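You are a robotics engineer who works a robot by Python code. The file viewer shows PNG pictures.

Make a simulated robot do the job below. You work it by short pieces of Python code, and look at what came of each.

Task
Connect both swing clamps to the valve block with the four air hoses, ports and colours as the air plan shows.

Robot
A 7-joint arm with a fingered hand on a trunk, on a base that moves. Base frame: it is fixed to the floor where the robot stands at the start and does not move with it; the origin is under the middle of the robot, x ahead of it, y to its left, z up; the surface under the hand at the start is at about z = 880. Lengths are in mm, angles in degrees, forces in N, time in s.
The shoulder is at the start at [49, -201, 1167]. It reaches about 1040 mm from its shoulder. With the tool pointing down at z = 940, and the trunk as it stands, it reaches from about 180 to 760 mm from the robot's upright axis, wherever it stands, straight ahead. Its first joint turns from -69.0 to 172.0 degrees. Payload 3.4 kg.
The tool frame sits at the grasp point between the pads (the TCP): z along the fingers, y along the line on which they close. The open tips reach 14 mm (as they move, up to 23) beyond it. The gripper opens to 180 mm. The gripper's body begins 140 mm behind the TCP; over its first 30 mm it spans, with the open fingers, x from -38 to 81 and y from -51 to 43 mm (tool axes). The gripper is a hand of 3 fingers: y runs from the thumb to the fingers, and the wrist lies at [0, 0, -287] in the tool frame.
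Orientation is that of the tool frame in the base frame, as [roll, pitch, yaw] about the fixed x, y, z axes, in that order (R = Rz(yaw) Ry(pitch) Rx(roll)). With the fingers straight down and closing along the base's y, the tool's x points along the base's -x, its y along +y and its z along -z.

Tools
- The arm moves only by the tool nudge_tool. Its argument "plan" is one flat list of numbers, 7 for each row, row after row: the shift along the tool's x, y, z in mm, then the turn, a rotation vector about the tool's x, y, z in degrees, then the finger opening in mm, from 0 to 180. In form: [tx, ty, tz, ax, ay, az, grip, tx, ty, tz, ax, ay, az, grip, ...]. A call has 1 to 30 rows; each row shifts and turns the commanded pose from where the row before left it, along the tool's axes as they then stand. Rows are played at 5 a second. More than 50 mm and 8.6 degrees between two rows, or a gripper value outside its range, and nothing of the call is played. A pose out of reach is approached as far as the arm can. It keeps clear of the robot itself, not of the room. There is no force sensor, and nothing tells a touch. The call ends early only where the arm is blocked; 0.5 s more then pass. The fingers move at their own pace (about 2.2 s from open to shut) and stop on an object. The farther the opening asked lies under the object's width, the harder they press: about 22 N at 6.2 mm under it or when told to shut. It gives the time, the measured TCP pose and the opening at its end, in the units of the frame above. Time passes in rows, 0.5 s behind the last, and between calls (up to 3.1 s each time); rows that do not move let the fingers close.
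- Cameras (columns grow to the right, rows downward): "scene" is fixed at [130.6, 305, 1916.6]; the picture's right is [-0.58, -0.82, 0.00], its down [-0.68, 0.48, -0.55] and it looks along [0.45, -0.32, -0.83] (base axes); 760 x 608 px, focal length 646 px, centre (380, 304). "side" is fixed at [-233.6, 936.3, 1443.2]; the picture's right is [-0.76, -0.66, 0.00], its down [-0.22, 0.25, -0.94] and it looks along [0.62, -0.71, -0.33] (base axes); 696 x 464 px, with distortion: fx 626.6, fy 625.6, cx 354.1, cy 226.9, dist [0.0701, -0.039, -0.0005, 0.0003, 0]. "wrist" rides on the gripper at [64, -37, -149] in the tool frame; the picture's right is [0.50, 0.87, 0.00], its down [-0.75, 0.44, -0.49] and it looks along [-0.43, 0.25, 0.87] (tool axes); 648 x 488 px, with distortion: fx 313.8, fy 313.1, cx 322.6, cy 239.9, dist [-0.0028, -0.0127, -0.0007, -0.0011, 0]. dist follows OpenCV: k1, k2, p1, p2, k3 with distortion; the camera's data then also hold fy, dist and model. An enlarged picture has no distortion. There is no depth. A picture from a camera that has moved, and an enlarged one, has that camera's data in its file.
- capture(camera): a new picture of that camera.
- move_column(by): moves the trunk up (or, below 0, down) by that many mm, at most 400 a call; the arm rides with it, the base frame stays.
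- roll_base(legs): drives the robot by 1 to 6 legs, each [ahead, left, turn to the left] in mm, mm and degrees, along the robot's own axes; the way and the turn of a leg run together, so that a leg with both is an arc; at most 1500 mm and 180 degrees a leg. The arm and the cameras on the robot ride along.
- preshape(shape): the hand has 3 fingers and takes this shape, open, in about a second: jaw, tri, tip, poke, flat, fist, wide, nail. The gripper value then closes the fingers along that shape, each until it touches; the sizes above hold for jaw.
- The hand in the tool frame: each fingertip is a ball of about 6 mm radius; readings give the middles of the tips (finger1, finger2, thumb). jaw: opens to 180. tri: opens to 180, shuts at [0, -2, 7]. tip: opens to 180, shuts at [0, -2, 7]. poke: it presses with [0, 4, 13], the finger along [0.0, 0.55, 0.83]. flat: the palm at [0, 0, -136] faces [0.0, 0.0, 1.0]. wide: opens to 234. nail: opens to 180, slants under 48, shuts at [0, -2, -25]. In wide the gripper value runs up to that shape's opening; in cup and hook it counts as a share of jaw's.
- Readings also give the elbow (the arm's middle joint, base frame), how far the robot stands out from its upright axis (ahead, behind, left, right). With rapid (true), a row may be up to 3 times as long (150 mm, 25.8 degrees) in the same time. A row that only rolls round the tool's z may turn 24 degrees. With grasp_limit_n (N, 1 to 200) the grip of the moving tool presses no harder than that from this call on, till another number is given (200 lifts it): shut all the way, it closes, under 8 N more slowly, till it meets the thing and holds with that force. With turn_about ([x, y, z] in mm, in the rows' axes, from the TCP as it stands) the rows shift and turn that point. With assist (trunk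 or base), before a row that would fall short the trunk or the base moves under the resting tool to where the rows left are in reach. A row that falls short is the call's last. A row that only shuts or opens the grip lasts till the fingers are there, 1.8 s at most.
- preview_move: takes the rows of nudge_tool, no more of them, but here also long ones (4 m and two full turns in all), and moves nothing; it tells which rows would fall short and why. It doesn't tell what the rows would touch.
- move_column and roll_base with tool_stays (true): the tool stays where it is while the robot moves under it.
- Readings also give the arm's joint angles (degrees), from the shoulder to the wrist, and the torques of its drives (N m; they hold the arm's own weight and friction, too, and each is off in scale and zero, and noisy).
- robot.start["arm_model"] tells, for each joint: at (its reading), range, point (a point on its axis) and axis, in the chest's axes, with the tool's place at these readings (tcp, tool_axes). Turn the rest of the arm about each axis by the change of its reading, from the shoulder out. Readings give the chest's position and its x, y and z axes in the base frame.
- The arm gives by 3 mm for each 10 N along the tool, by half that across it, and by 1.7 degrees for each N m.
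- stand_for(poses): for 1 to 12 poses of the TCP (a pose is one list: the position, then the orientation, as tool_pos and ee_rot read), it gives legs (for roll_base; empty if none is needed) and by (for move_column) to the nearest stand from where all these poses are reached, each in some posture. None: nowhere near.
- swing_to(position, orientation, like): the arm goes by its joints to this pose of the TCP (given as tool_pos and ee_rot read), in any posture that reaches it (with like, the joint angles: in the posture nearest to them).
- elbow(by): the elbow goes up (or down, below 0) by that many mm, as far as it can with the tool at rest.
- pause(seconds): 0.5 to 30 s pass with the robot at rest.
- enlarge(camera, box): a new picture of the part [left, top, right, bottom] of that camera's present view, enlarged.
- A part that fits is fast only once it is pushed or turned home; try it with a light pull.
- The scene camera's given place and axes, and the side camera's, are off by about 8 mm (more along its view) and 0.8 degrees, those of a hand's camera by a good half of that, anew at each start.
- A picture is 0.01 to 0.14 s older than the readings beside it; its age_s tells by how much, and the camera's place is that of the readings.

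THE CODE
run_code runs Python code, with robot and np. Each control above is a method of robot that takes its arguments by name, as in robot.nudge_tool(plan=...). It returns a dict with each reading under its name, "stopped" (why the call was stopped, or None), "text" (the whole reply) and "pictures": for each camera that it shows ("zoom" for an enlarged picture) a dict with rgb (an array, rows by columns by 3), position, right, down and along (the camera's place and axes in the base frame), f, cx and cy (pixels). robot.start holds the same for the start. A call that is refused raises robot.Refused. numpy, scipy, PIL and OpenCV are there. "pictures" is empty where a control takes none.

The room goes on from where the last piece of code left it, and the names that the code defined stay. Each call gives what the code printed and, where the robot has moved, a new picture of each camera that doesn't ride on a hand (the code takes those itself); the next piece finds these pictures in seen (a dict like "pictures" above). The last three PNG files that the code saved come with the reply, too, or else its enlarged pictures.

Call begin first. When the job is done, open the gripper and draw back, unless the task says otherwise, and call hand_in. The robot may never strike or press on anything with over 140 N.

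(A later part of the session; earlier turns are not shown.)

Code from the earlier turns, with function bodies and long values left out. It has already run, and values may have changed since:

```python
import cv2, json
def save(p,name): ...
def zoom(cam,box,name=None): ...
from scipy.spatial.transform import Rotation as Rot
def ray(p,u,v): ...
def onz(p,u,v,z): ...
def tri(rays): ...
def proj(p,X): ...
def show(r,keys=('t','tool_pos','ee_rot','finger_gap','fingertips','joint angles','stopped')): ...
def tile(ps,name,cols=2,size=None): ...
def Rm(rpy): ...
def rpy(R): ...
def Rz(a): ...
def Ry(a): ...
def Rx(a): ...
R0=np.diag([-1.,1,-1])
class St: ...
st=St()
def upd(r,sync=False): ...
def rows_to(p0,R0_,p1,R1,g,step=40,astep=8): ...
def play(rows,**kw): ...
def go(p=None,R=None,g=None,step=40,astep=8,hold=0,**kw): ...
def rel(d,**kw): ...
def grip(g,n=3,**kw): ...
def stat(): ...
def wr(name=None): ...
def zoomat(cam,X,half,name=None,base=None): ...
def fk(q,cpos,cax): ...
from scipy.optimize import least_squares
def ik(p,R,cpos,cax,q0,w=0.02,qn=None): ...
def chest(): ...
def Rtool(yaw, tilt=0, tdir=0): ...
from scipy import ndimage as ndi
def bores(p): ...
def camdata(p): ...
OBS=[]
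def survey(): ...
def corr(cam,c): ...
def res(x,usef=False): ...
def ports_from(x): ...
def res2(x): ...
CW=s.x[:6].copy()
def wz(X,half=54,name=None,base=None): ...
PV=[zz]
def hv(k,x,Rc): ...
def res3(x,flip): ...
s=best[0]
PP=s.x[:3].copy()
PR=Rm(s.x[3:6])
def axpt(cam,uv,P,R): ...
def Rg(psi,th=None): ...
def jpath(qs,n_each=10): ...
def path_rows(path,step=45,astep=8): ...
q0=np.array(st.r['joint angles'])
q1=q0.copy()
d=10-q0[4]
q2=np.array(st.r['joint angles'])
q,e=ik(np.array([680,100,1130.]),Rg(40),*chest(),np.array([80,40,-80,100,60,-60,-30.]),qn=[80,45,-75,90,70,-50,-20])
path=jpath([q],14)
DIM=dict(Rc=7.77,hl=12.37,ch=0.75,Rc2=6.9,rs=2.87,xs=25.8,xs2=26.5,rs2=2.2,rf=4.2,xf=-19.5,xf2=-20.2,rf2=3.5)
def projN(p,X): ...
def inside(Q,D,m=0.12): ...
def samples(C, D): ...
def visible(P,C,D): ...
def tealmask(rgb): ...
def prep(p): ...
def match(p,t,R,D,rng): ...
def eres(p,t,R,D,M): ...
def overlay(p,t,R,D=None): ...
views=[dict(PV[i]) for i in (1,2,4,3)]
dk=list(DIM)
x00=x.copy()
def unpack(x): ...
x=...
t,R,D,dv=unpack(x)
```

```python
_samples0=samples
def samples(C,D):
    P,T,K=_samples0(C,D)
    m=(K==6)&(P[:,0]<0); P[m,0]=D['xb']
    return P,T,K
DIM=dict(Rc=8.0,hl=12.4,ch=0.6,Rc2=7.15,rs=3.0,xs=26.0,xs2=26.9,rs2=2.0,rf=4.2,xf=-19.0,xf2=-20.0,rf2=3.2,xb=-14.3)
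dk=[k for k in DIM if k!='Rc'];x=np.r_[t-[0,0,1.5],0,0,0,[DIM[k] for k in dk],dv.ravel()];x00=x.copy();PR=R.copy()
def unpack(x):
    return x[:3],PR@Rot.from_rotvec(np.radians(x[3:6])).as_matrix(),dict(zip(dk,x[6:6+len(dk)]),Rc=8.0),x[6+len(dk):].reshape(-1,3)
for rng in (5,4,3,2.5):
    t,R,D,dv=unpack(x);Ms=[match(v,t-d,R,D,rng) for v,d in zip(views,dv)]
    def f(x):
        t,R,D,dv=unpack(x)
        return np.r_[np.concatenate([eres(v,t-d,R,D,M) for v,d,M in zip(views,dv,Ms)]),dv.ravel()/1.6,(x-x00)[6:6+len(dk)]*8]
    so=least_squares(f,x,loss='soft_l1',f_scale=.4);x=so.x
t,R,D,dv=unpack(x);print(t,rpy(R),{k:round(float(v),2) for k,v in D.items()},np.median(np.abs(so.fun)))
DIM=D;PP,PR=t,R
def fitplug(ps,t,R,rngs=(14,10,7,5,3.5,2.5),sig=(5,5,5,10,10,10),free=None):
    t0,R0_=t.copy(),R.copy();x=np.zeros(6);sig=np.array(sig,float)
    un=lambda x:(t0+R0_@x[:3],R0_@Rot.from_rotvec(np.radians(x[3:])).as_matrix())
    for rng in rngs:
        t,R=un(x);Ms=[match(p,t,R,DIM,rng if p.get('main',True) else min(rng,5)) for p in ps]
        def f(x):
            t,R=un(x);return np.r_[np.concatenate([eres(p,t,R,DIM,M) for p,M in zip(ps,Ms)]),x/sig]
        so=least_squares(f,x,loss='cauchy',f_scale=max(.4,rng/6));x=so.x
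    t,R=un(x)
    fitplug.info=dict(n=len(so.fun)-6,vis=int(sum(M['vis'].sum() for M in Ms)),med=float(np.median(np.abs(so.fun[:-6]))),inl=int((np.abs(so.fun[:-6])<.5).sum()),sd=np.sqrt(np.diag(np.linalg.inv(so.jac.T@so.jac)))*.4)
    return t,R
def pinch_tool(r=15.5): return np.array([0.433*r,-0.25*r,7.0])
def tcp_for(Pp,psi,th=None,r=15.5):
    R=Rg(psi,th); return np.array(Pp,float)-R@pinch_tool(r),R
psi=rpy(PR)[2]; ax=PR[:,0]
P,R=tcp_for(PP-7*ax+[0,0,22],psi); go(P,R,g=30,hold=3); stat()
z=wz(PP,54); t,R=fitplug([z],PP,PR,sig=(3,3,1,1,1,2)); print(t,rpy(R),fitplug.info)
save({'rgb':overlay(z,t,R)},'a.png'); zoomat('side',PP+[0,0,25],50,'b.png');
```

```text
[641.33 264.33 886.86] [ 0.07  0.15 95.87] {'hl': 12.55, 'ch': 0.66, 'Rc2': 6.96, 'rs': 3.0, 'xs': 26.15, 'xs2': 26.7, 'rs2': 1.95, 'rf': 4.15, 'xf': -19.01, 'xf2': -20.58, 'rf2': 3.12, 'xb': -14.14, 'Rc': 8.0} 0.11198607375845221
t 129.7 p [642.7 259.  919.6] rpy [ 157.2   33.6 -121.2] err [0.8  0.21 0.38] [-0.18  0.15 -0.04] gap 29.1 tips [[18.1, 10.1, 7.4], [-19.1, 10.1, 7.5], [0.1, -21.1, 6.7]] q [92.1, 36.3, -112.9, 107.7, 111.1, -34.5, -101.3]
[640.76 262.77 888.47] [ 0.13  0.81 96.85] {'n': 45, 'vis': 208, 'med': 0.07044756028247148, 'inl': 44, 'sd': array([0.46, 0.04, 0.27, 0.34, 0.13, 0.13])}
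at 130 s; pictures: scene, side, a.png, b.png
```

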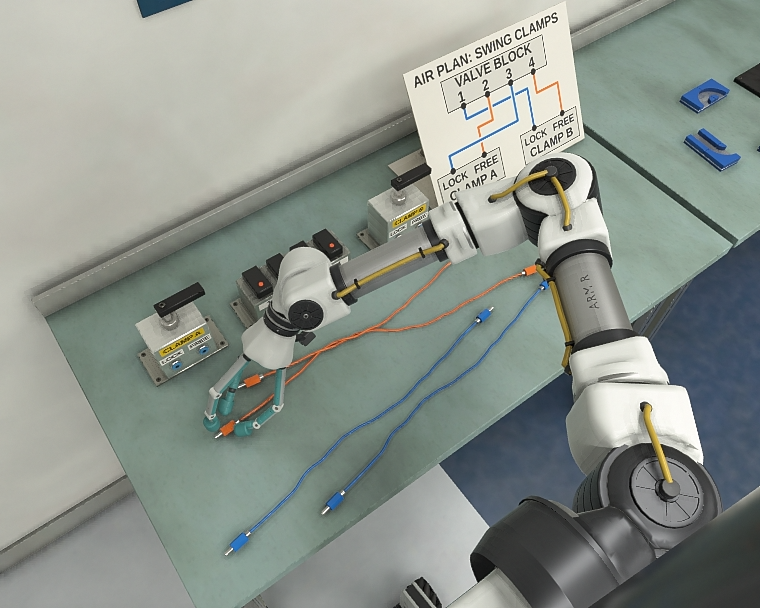

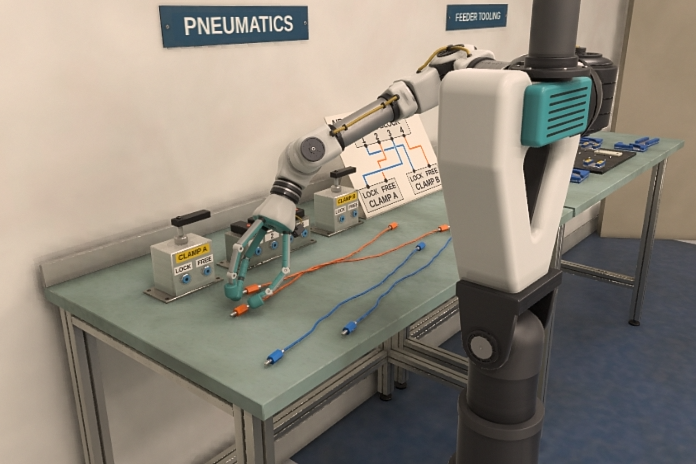

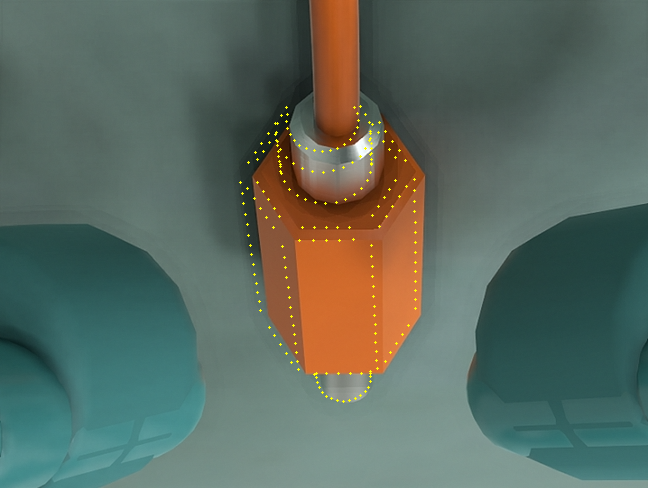

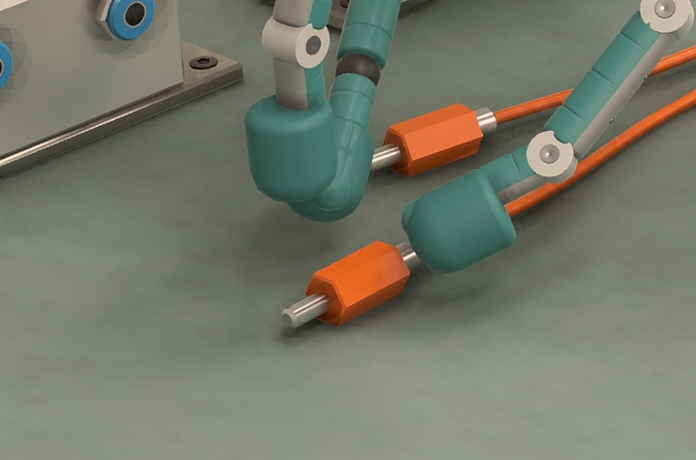

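```python
from scipy.optimize import minimize
def colmask(p,col):
    im=cv2.GaussianBlur(p['rgb'],(0,0),1).astype(float);r_,g_,b_=im[...,0],im[...,1],im[...,2]
    if col=='o': return (r_>1.45*g_)&(r_>2.0*b_)&(r_>50)
    return (b_>1.3*g_)&(b_>2.0*r_)&(b_>50)
ANG=np.linspace(0,2*np.pi,16,endpoint=False)
def ring(x,r_): return np.c_[np.full(16,x),r_*np.cos(ANG),r_*np.sin(ANG)]
def render(p,t,R,sc=2):
    D=DIM;H,W_=p['rgb'].shape[:2];im=np.zeros((H//sc,W_//sc),np.uint8);C=R.T@(p['position']-t)
    def fill(P,val):
        uv=projN(p,t+P@R.T)/sc; h=cv2.convexHull(np.round(uv*16).astype(np.int32)); cv2.fillConvexPoly(im,h,val,cv2.LINE_8,4)
    hx=np.array([hv(k,sg*x,r_) for k in range(6) for sg in(-1,1) for x,r_ in((D['hl'],D['Rc']),(13.2,D['Rc2']))])
    hose=np.r_[ring(-20.5,2.2),ring(-45,6)];fer=np.r_[ring(D['xb'],D['rf']),ring(D['xf'],D['rf']),ring(D['xf2'],D['rf2'])];stem=np.r_[ring(13.2,3),ring(26.2,3)]
    if C[0]<0: fill(hx,1);fill(fer,0);fill(hose,2)
    else: fill(hose,2);fill(fer,0);fill(hx,1);fill(stem,0)
    return im
def coarse(ps,t,R,col,sig=(3,3,3,3,3,3)):
    sig=np.array(sig,float);ms=[(colmask(p,col)[::2,::2],prep(p)['occ'][::2,::2]) for p in ps]
    un=lambda x:(t+R@(x*sig)[:3],R@Rot.from_rotvec(np.radians((x*sig)[3:])).as_matrix())
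    def f(x):
        c=0
        for p,(m,oc) in zip(ps,ms):
            im=render(p,*un(x));h,w_=im.shape;m=m[:h,:w_];ok=~oc[:h,:w_]&(im!=2);a=im==1
            c+=(1-(a&m&ok).sum()/max(1,((a|m)&ok).sum()))
        return c+0.002*(x**2).sum()
    x=np.zeros(6)
    for sz in (1.0,.5):
        x=minimize(f,x,method='Nelder-Mead',options=dict(initial_simplex=np.vstack([x,x+sz*np.eye(6)]),maxfev=500,xatol=.02,fatol=1e-4)).x
    coarse.cost=f(x)
    return un(x)
t,R=coarse([z],PP,PR,'o',(3,3,.7,.5,.5,2)); print(t,rpy(R),coarse.cost)
t,R=fitplug([z],t,R,rngs=(6,4,3,2.5),sig=(3,3,1,1,1,2)); print(t,rpy(R),fitplug.info)
ims=[overlay(z,t,R)]
tp=t.copy();tp[2]=PP[2];psi=rpy(R)[2];ax=Rz(psi)[:,0]
Pt,Rt=tcp_for(tp-7*ax,psi)
err=st.p-st.cp
for dz in (10,6,4,3,2,1,0,-1):
    go(Pt+[0,0,dz]-err,Rt,hold=2); print(dz,st.p-Pt,st.p-st.cp,st.r['fingertips'],st.r['joint torques'])
    if (st.p-st.cp-err)[2]>1.5: break
ims+=[wz(PP,54),zoomat('side',PP+[0,0,25],50),zoomat('scene',PP,45)]
tile(ims,'a.png',2)
```

```text
[639.69 265.15 886.72] [ 0.25 -0.08 95.98] 0.06362414440631797
[639.78 264.47 887.41] [ 0.09  0.24 95.77] {'n': 122, 'vis': 208, 'med': 0.061772333239477464, 'inl': 115, 'sd': array([0.16, 0.01, 0.09, 0.1 , 0.09, 0.04])}
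10 [ 0.26 -0.34 10.5 ] [ 1.06 -0.13  0.88] [[18.1, 10.1, 7.4], [-19.1, 10.1, 7.5], [0.1, -21.1, 6.7]] [17.39, -0.3, 10.75, 0.59, -0.65, 0.35, 0.12]
6 [ 1.26 -0.54  6.2 ] [ 2.06 -0.33  0.58] [[18.1, 10.1, 7.4], [-19.1, 10.1, 7.5], [0.1, -21.1, 6.7]] [17.32, -0.41, 11.03, 0.44, -0.62, 0.34, 0.08]
4 [ 0.96 -0.74  3.7 ] [ 1.76 -0.53  0.08] [[18.1, 10.1, 7.4], [-19.1, 10.1, 7.5], [0.1, -21.1, 6.7]] [17.5, -0.35, 11.08, 0.52, -0.64, 0.35, 0.1]
3 [ 1.66 -1.04  3.2 ] [ 2.46 -0.83  0.58] [[18.1, 10.1, 7.4], [-19.1, 10.1, 7.5], [0.1, -21.1, 6.7]] [17.14, 0.92, 10.65, 0.11, -0.61, 0.24, 0.04]
2 [ 0.56 -0.64  3.  ] [ 1.36 -0.43  1.38] [[18.1, 10.1, 7.4], [-19.1, 10.1, 7.5], [0.2, -19.8, 6.8]] [16.93, -0.48, 10.47, -0.17, -0.68, 0.23, 0.09]
1 [ 0.46 -0.64  3.1 ] [ 1.26 -0.43  2.48] [[18.1, 10.1, 7.4], [-19.1, 10.1, 7.5], [0.1, -20.6, 6.6]] [16.92, 0.37, 9.01, 0.64, -0.61, 0.12, 0.17]
at 134 s; pictures: scene, side, a.png
```

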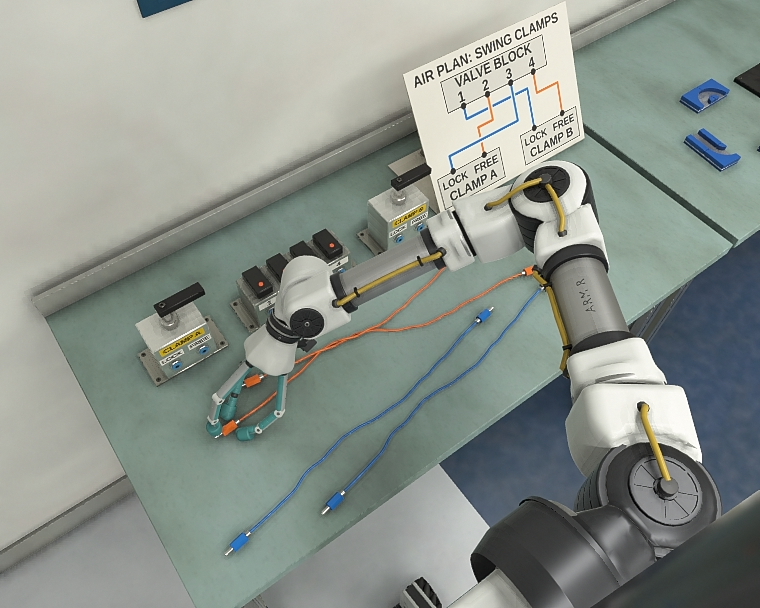

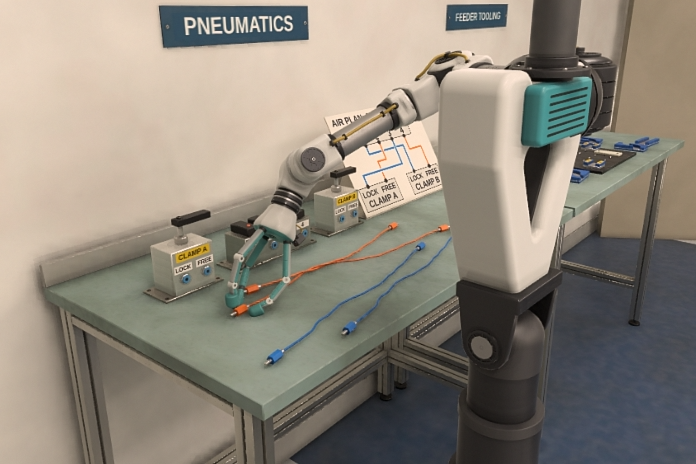

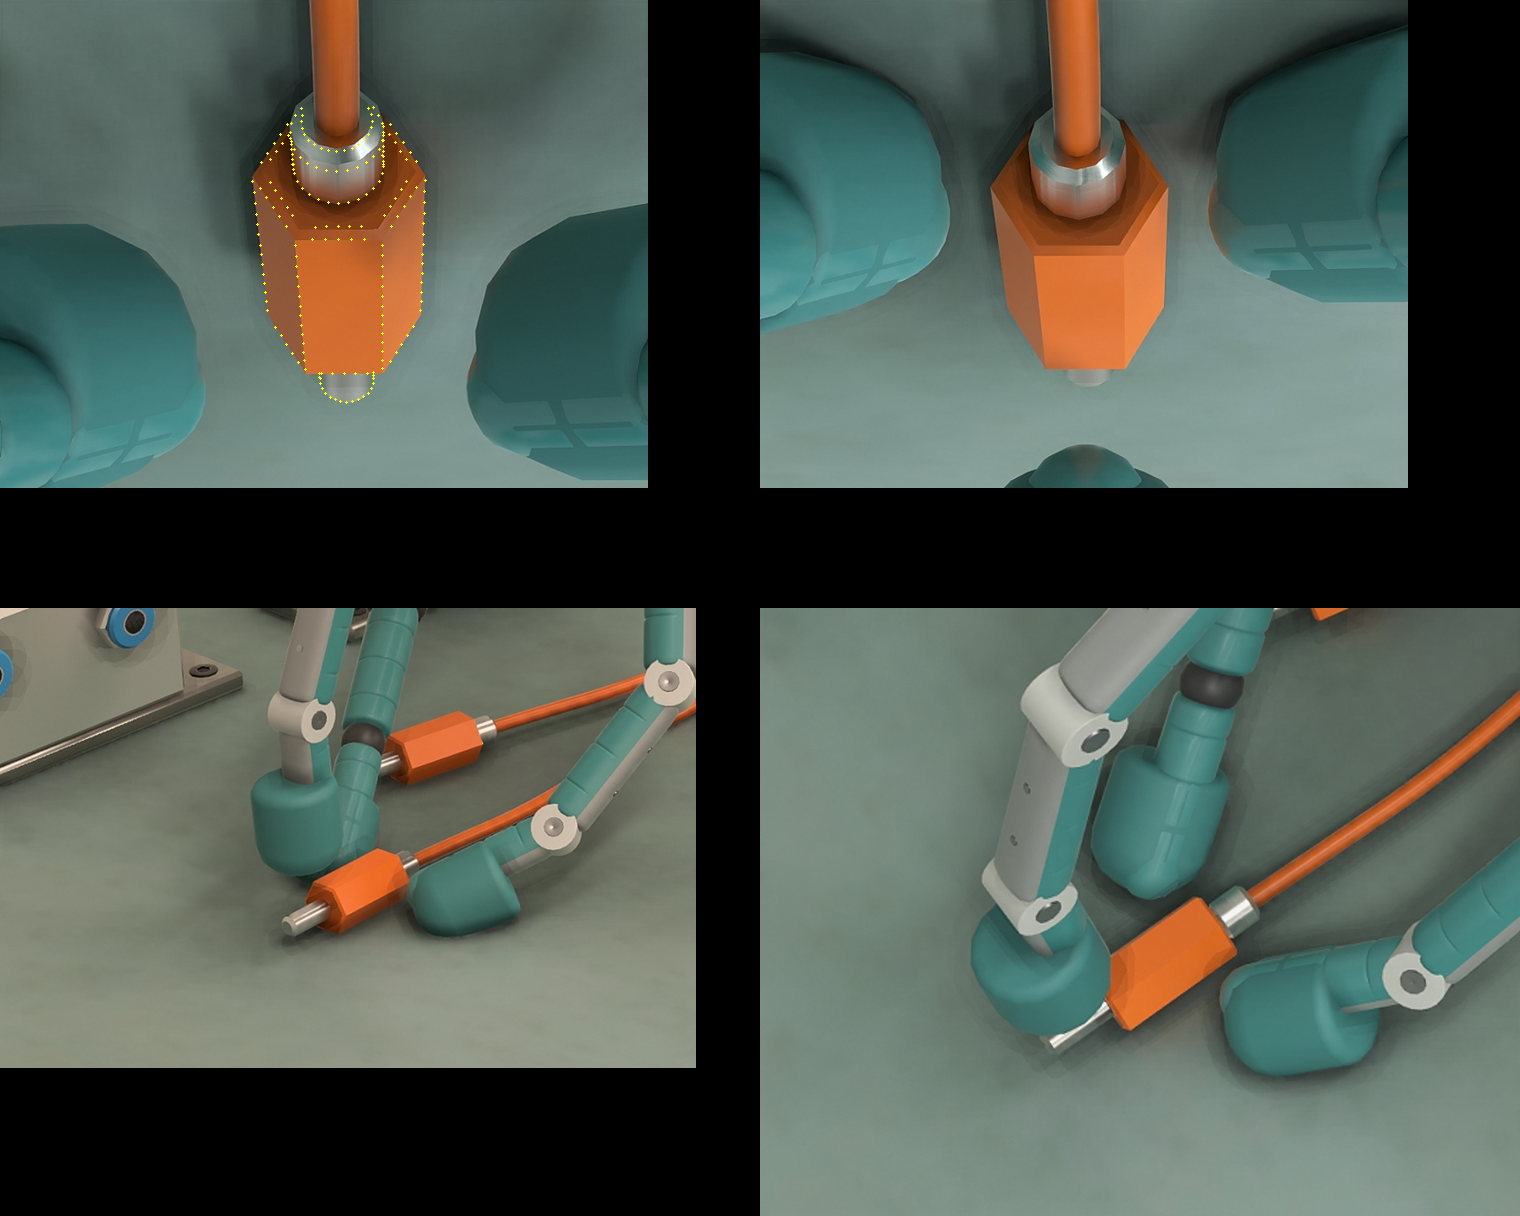

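```python
def inhand(t,R,cam=None):
    # pose in the tool frame, through the wrist camera's fixed mount
    Rc=np.array([cam['right'],cam['down'],cam['along']]).T
    return MT+MR@(Rc.T@(t-cam['position'])), MR@Rc.T@R
# mount (corrected camera in tool frame)
ms=[];rs_=[]
for o in OBS:
    cm=corr(o['cam'],CW);ms.append(o['tR'].T@(cm['position']-o['tp']));rs_.append(o['tR'].T@np.array([cm['right'],cm['down'],cm['along']]).T)
MT=np.mean(ms,0);MR=Rot.from_matrix(rs_).mean().as_matrix();print(MT)
ims=[];tt,RR=t.copy(),R.copy()
for g in (22,18,14):
    grip(g,3); z=wz(tt,54)
    tt,RR=coarse([z],tt,RR,'o',(2,1,1,5,2,2)); tt,RR=fitplug([z],tt,RR,rngs=(6,4,3,2.5),sig=(2,2,2,10,5,5))
    print(g,st.r['finger_gap'],st.r['fingertips'],st.p-Pt,tt,rpy(RR),fitplug.info['inl'],fitplug.info['vis'])
    ims.append(overlay(z,tt,RR))
ims.append(zoomat('side',PP+[0,0,25],50))
tile(ims,'a.png',2)
```

```text
[  65.63  -32.47 -151.47]
22 20.3 [[10.7, 8.2, 6.1], [-10.7, 6.1, 4.7], [0.1, -14.4, 6.7]] [2.46 0.76 1.9 ] [641.49 264.6  886.6 ] [-0.14  0.24 90.84] 74 161
18 15.8 [[9.8, 8.1, 7.2], [-10.9, 5.5, 7.1], [0.2, -13.3, 5.7]] [ 0.36 -0.24  2.9 ] [640.81 264.65 887.36] [-0.19  0.96 89.99] 55 142
14 14.6 [[8.2, 7.8, 5.9], [-4.0, 1.9, 3.7], [0.0, -8.7, 4.2]] [ 0.76 -0.34  3.  ] [639.67 267.5  884.88] [ 0.23  2.76 92.14] 25 90
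at 138 s; pictures: scene, side, a.png
```

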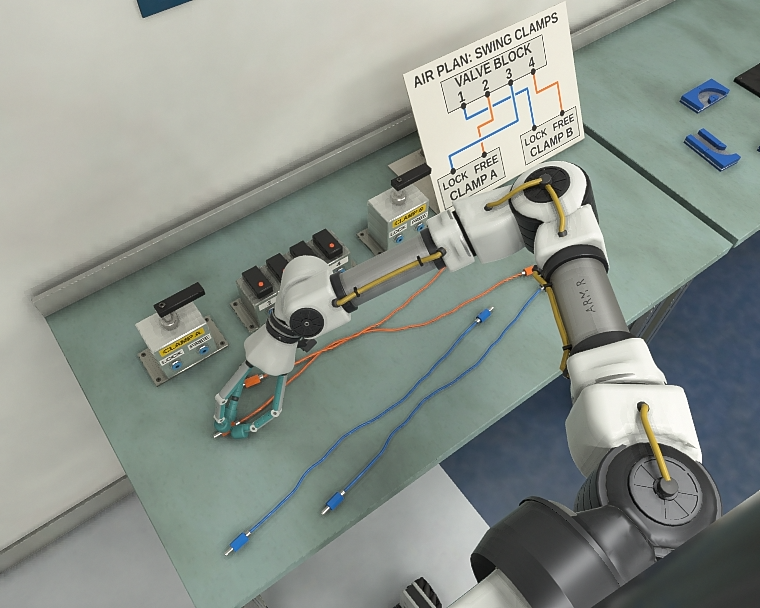

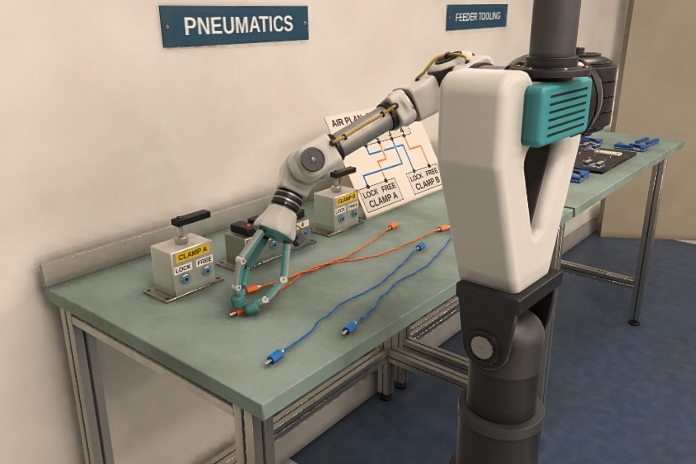

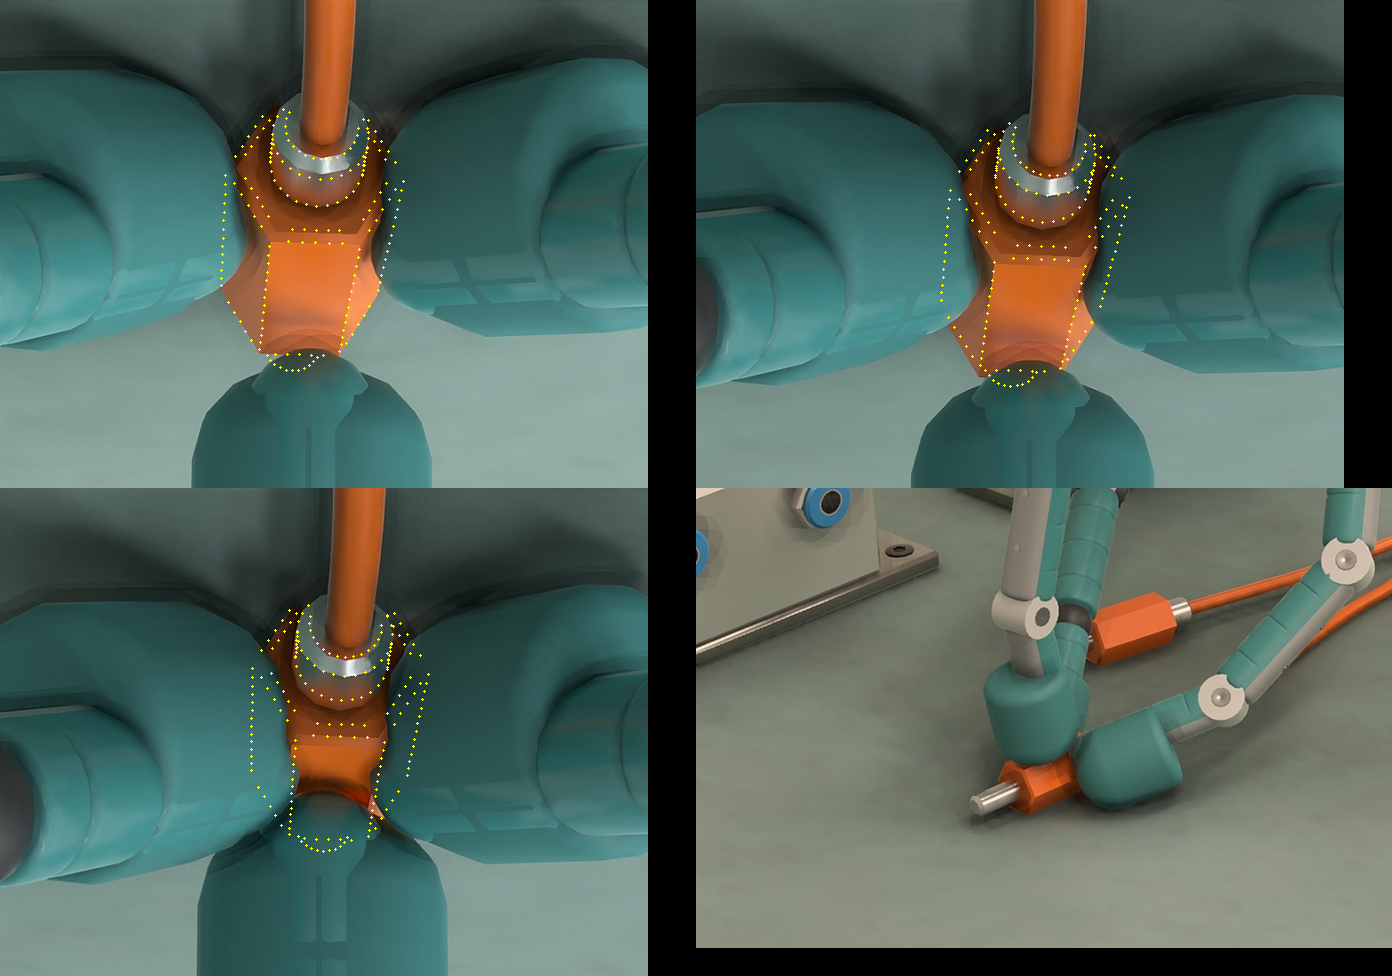

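```python
ims=[]
for dz in (5,5):
    rel([0,0,dz],step=3,hold=2); print(st.p-Pt,st.r['finger_gap'],st.r['fingertips'])
    ims+=[wz(PP+[0,0,5],54),zoomat('side',PP+[0,0,25],50)]
tile(ims,'a.png',2)
```

```text
[ 2.46 -1.44  6.1 ] 13.0 [[9.4, 7.2, 6.4], [-6.0, 3.8, 4.7], [0.1, -11.2, 6.3]]
[ 1.46  0.76 10.2 ] 13.4 [[10.1, 7.1, 6.4], [-11.0, 5.5, 7.4], [0.0, -14.2, 7.0]]
at 141 s; pictures: scene, side, a.png
```

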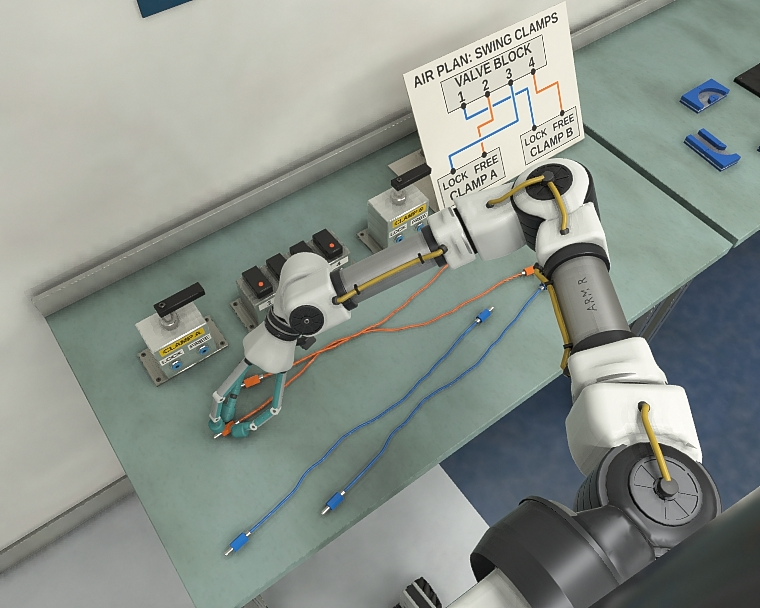

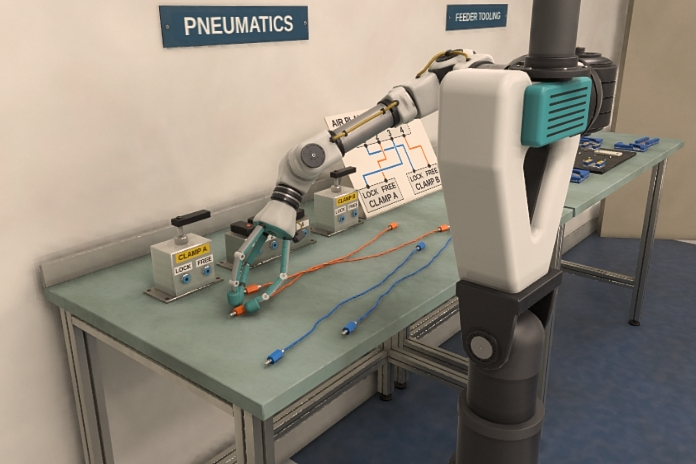

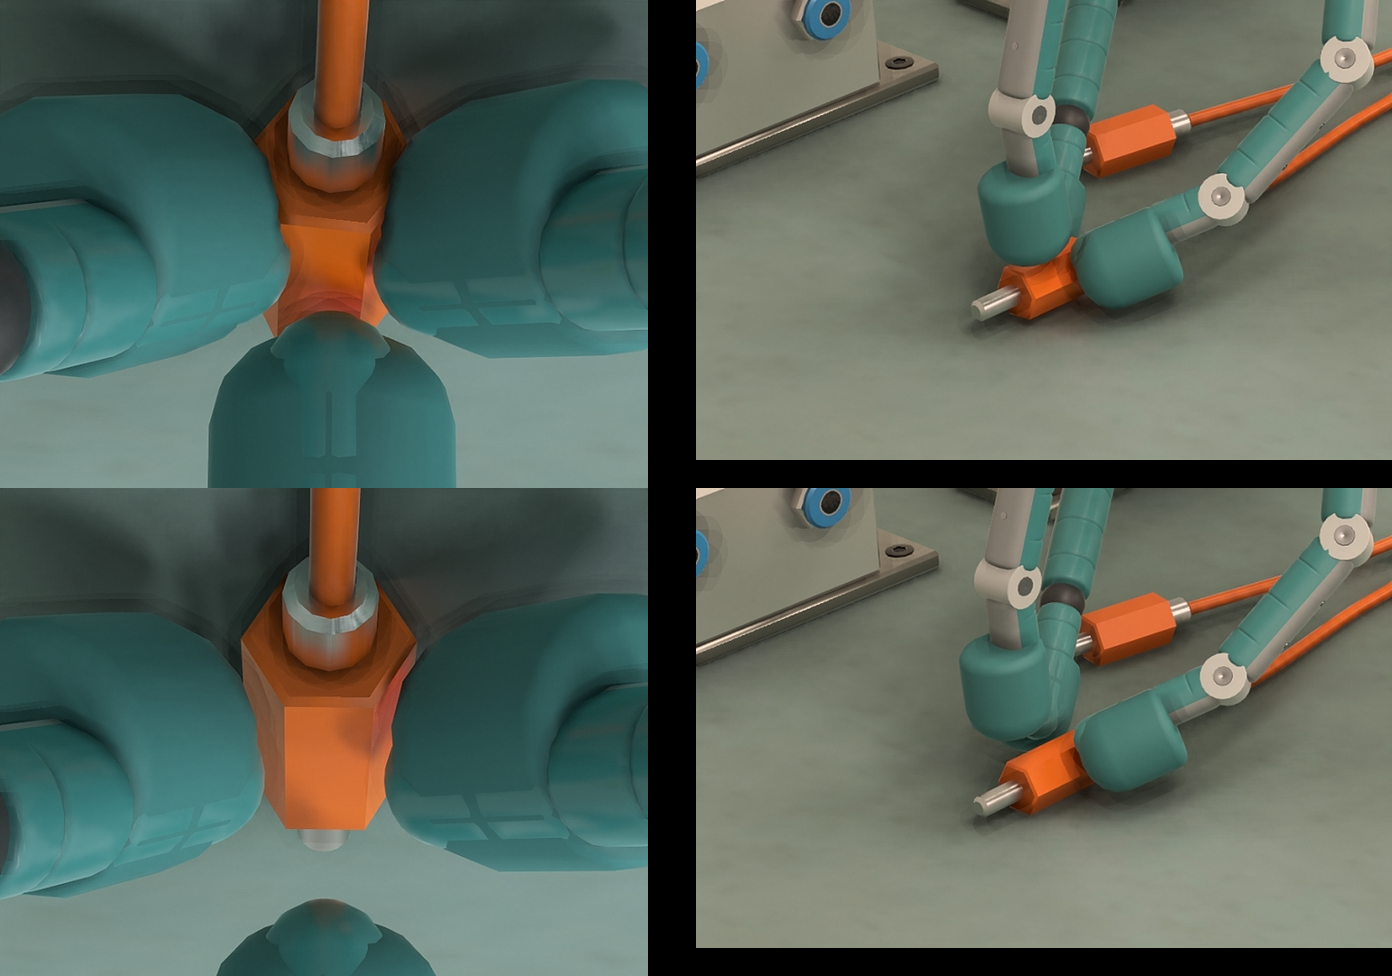

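```python
def tips_plug(t,R,cam):
    ti,Ri=inhand(t,R,cam)
    return np.array([Ri.T@(np.array(f)-ti) for f in st.r['fingertips']])
def locate(t,R,col,table=True,half=54):
    z=wz(t,half)
    if table:
        t,R=coarse([z],t,R,col,(4,4,.7,.5,.5,4)); t,R=fitplug([z],t,R,rngs=(6,4,3,2.5),sig=(3,3,1,1,1,3))
    else:
        t,R=coarse([z],t,R,col,(2,1.5,1.5,6,4,3)); t,R=fitplug([z],t,R,rngs=(6,4,3,2.5),sig=(2,2,2,10,5,5))
    return t,R,z
grip(25,3); rel([0,0,6],hold=2)
t,R,z=locate(np.array([640,265,887.]),Rz(91),'o'); print(t,rpy(R),fitplug.info['inl'],fitplug.info['vis']); print(tips_plug(t,R,z))
tp=t.copy();tp[2]=886.9;psi=rpy(R)[2];ax=Rz(psi)[:,0]
Pt,Rt=tcp_for(tp-7*ax,psi)
go(Pt+[0,0,12]-(st.p-st.cp),Rt,hold=2); err=st.p-st.cp
for dz in (6,3,1,-1):
    go(Pt+[0,0,dz]-err,Rt,hold=2); print(dz,st.p-Pt,st.r['finger_gap'],st.r['fingertips'])
t,R,z=locate(t,R,'o'); print(t,rpy(R),fitplug.info['inl'],fitplug.info['vis']); print(tips_plug(t,R,z))
tile([overlay(z,t,R),zoomat('side',PP+[0,0,25],50)],'a.png',2)
```

```text
[641.89 265.41 887.9 ] [-0.06  0.   93.55] 97 205
[[-10.95  15.39  14.95]
 [ 12.93   0.22  33.48]
 [-10.07 -17.79  15.17]]
6 [ 2.77 -1.56  6.26] 24.2 [[16.6, 9.0, 6.7], [-17.2, 10.0, 7.4], [0.1, -19.8, 6.2]]
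3 [ 1.37 -0.46  3.56] 24.2 [[16.6, 9.0, 6.7], [-17.2, 10.0, 7.4], [0.1, -19.8, 6.2]]
1 [ 0.17 -1.26  1.76] 24.3 [[16.6, 9.0, 6.7], [-17.2, 10.0, 7.4], [0.4, -17.5, 7.3]]
-1 [ 0.47 -1.16  1.26] 24.9 [[16.6, 9.0, 6.7], [-17.2, 10.0, 7.4], [0.4, -17.5, 7.3]]
[640.63 266.27 887.77] [ 0.07  0.17 93.67] 98 196
[[ -9.48  14.05   0.61]
 [ 13.84  -1.82  19.27]
 [ -8.32 -16.99   0.7 ]]
at 146 s; pictures: scene, side, a.png
```

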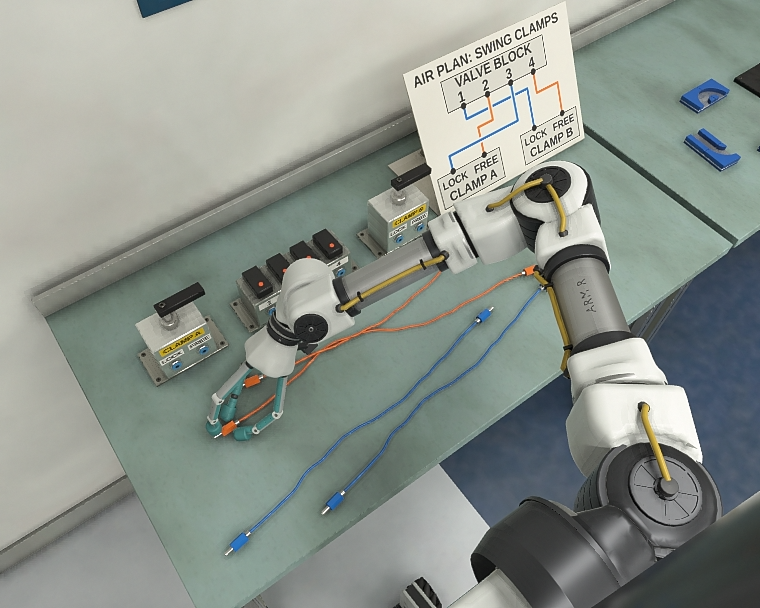

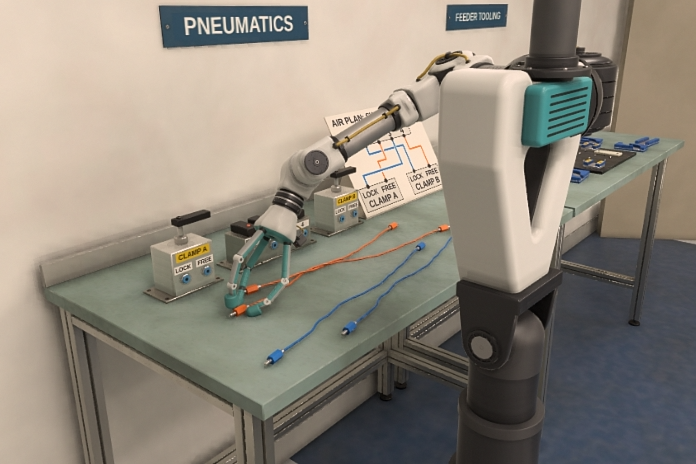

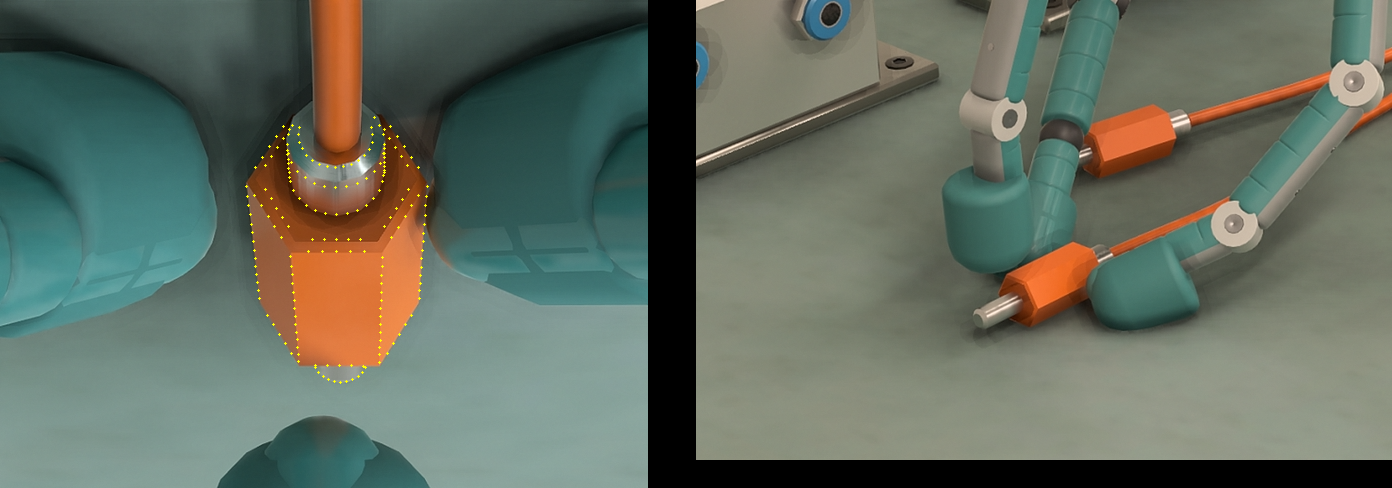

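```python
grip(14,4,grasp_limit_n=4); print(st.r['finger_gap'],st.r['fingertips'],st.p-Pt)
t,R,z=locate(t,R,'o',False); print(t,rpy(R),fitplug.info['inl'],fitplug.info['vis']); print(tips_plug(t,R,z))
ims=[overlay(z,t,R),zoomat('side',PP+[0,0,25],50)]
rel([0,0,10],step=2.5,hold=2); print(st.r['finger_gap'],st.r['fingertips'],st.p-Pt)
z=wz(t+[0,0,6],54); ims+=[z,zoomat('side',PP+[0,0,25],50)]
tile(ims,'a.png',2)
```

```text
15.9 [[10.7, 8.5, 7.2], [-8.9, 4.9, 6.1], [-0.2, -14.1, 6.9]] [ 1.37 -0.96  0.96]
[640.58 266.61 886.91] [ 4.41 -2.   92.45] 37 143
[[ -6.1   12.23   1.61]
 [  5.54   0.44  12.73]
 [ -7.04 -12.82   2.58]]
10.5 [[10.3, 5.7, 6.6], [-8.5, 4.3, 7.2], [0.2, -12.1, 7.0]] [ 0.57 -1.16  9.46]
at 149 s; pictures: scene, side, a.png
```

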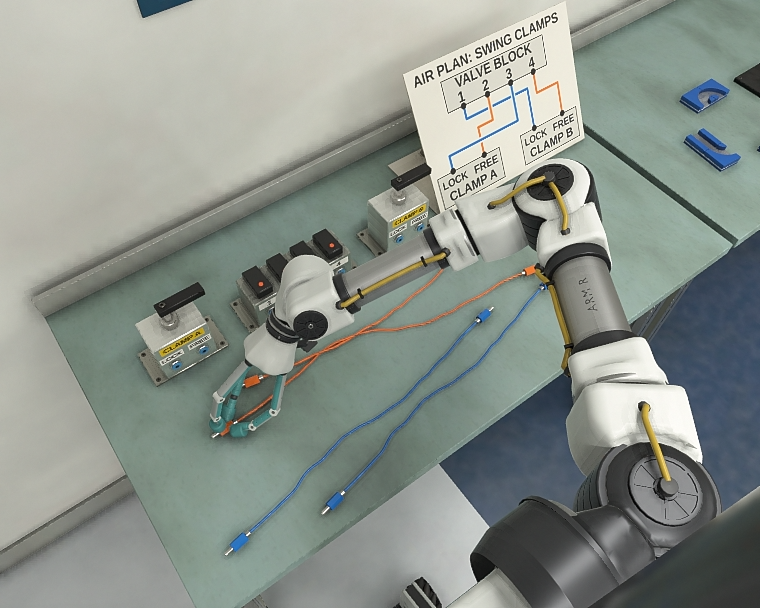

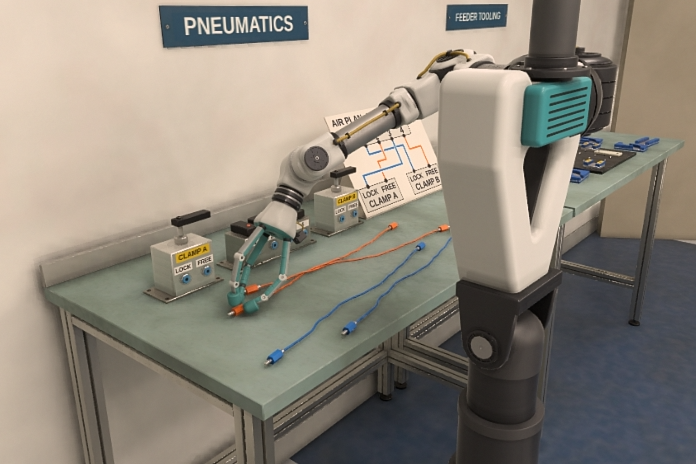

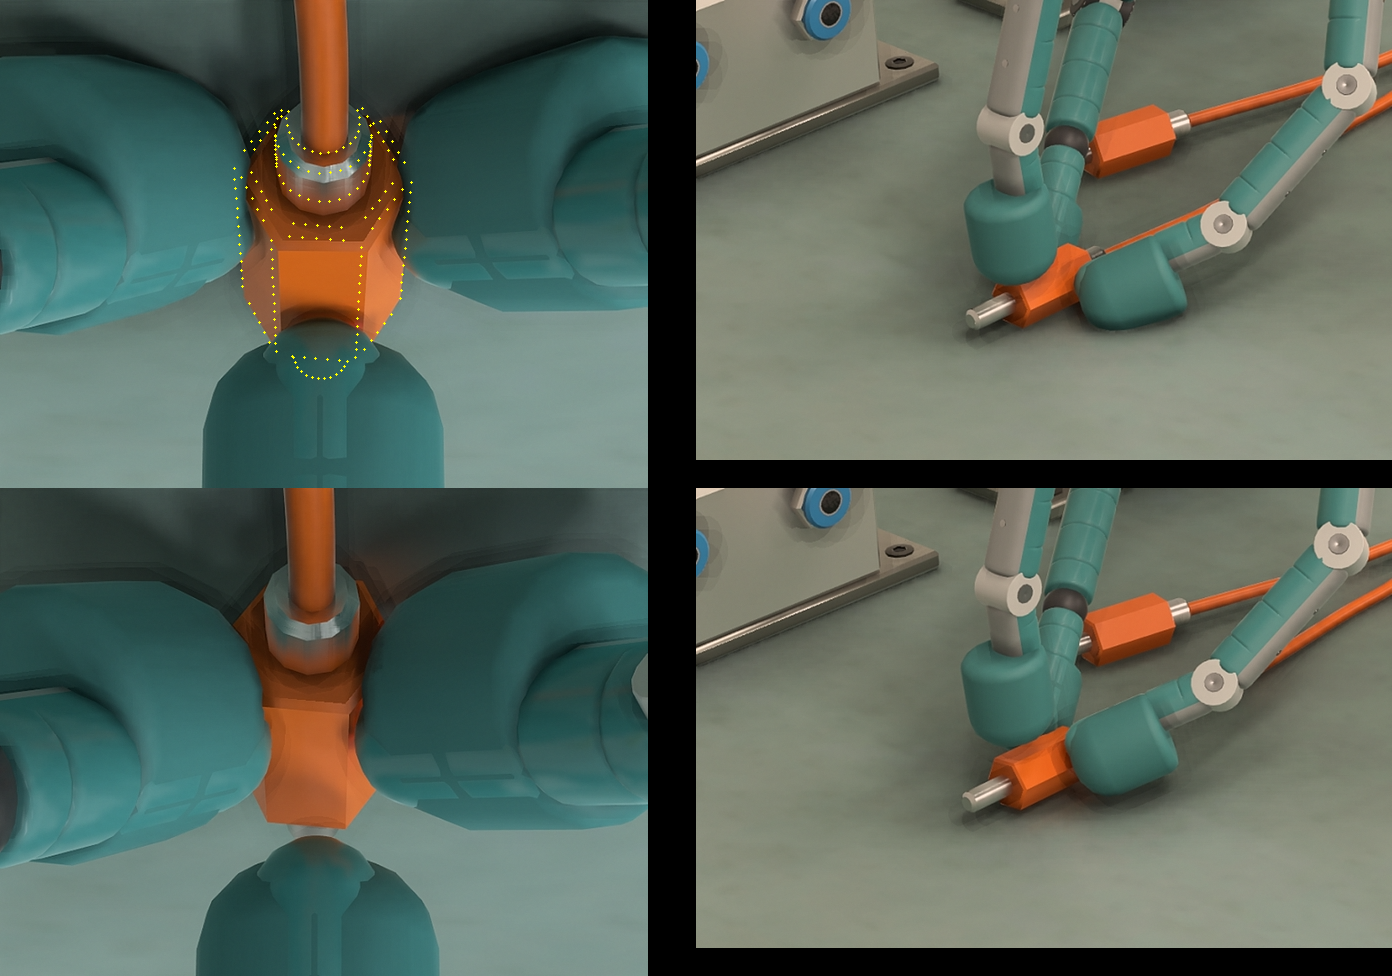

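```python
rel([0,0,-5],step=3,hold=1); grip(28,3); rel([0,0,12],hold=2)
t,R,z=locate(np.array([641,268,887.]),Rz(92),'o'); print(t,rpy(R),fitplug.info['inl'],fitplug.info['vis'])
save({'rgb':overlay(z,t,R)},'a.png')
rel([0,0,30]); 
def Rv(psi,a,th=0):
    # plug heading psi; finger2 points a degrees left of the heading; lean th
    return Rz(psi)@Ry(-th)@Rz(a-30)@R0
print(robot.preview_move(plan=[float(x) for row in rows_to(st.cp,st.cR,st.cp,Rv(92,-60),28) for x in row])['text'])
```

```text
[642.22 267.51 887.07] [ 0.09  0.26 94.9 ] 118 204
every row is in reach
fingertips at the last pose, as now bent (base frame): [[624.0, 269.0, 936.0], [660.0, 269.0, 935.0], [644.0, 239.0, 936.0]]
at 153 s; pictures: scene, side, a.png
```

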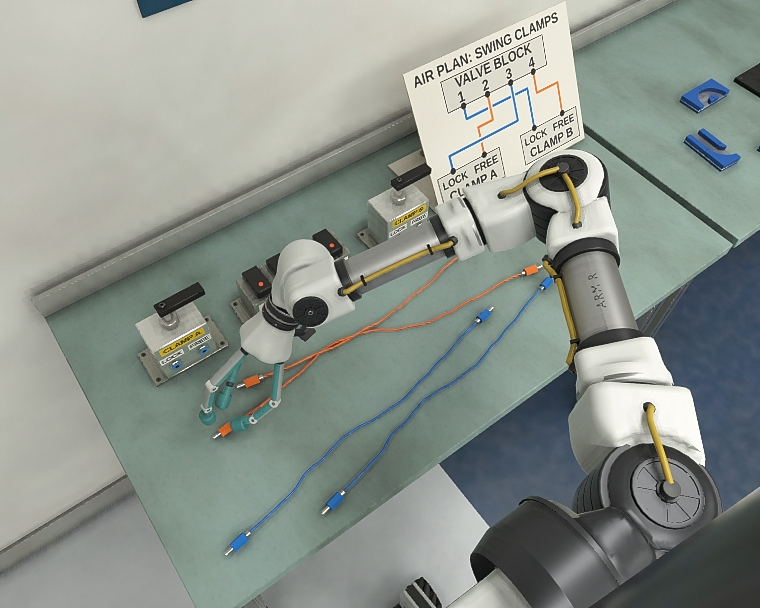

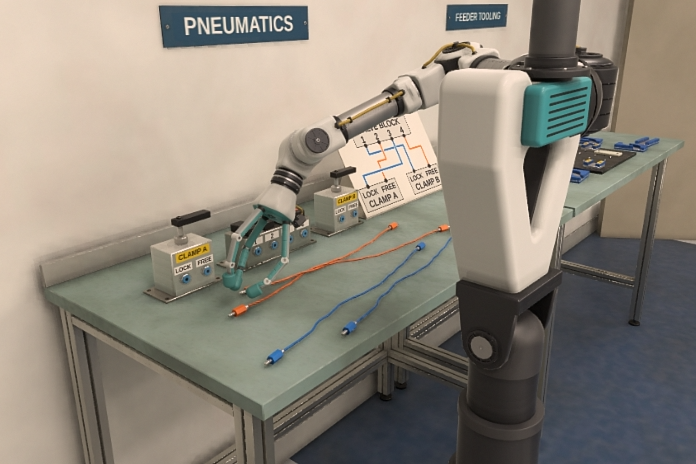

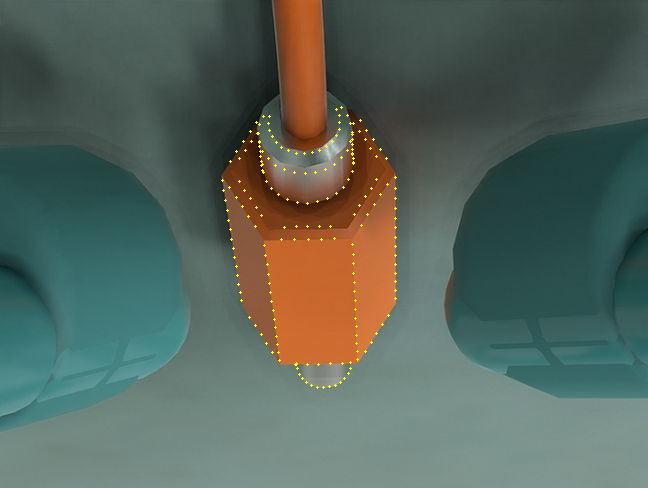

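```python
def approach(t,R,col,th,xp=-6,g0=25,press=2.5):
    psi=rpy(R)[2];ax=Rz(psi)[:,0];tp=t.copy();tp[2]=886.9
    Pt,Rt=tcp_for(tp+xp*ax,psi,th)
    go(Pt+[0,0,25],Rt,g=g0,hold=1); go(Pt+[0,0,14],hold=3)
    for it in range(2):
        t,R,z=locate(t,R,col); T=tips_plug(t,R,z); mid=(T[0]+T[2])/2
        d=R@np.array([xp-1.5-mid[0],-mid[1],0]); print('mid',mid,fitplug.info['inl'])
        rel(d+[0,0,(-6 if it==0 else -3)],hold=3)
    err=st.p-st.cp
    go([st.cp[0],st.cp[1],Pt[2]+1.5-press-err[2]],step=3,hold=2)
    t,R,z=locate(t,R,col); print('down',st.p-Pt,t,rpy(R),fitplug.info['inl']); print(tips_plug(t,R,z))
    return t,R,Pt
t,R,Pt=approach(t,R,'o',46)
st.g=18; play(rows_to(st.cp,st.cR,st.cp+[0,0,-1.5],st.cR,18)+[[0]*6+[18]]*3,grasp_limit_n=5); print(st.r['finger_gap'],st.r['fingertips'],st.p-Pt)
t,R,z=locate(t,R,'o',False); print(t,rpy(R),fitplug.info['inl'],fitplug.info['vis']); print(tips_plug(t,R,z))
ims=[overlay(z,t,R),zoomat('side',PP+[0,0,25],50)]
rel([0,0,12],step=4,hold=1); print(st.r['finger_gap'],st.r['fingertips'],st.p-Pt)
z=wz(t+[0,0,6],54); ims+=[z,zoomat('side',PP+[0,0,25],50)]
tile(ims,'a.png',2)
```

```text
mid [-7.77 -2.76 12.28] 101
mid [-7.59 -0.33  6.7 ] 107
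down [ 0.3  -1.08  0.96] [641.71 267.59 886.8 ] [-0.01  0.09 94.87] 94
[[ -7.4   15.73  -0.44]
 [ 11.58  -1.16  20.65]
 [ -6.87 -16.09   0.52]]
19.8 [[12.5, 8.8, 7.1], [-10.8, 7.3, 6.8], [0.3, -13.0, 5.9]] [ 0.4  -1.58 -0.74]
[640.81 265.6  886.88] [ 0.92  2.57 94.6 ] 32 142
[[ -4.39  11.87   0.19]
 [  8.32  -0.69  15.21]
 [ -5.31 -13.1    1.2 ]]
18.2 [[13.8, 7.6, 7.3], [-12.4, 6.9, 7.3], [-0.1, -16.0, 6.8]] [-0.   -1.78  8.26]
at 162 s; pictures: scene, side, a.png
```

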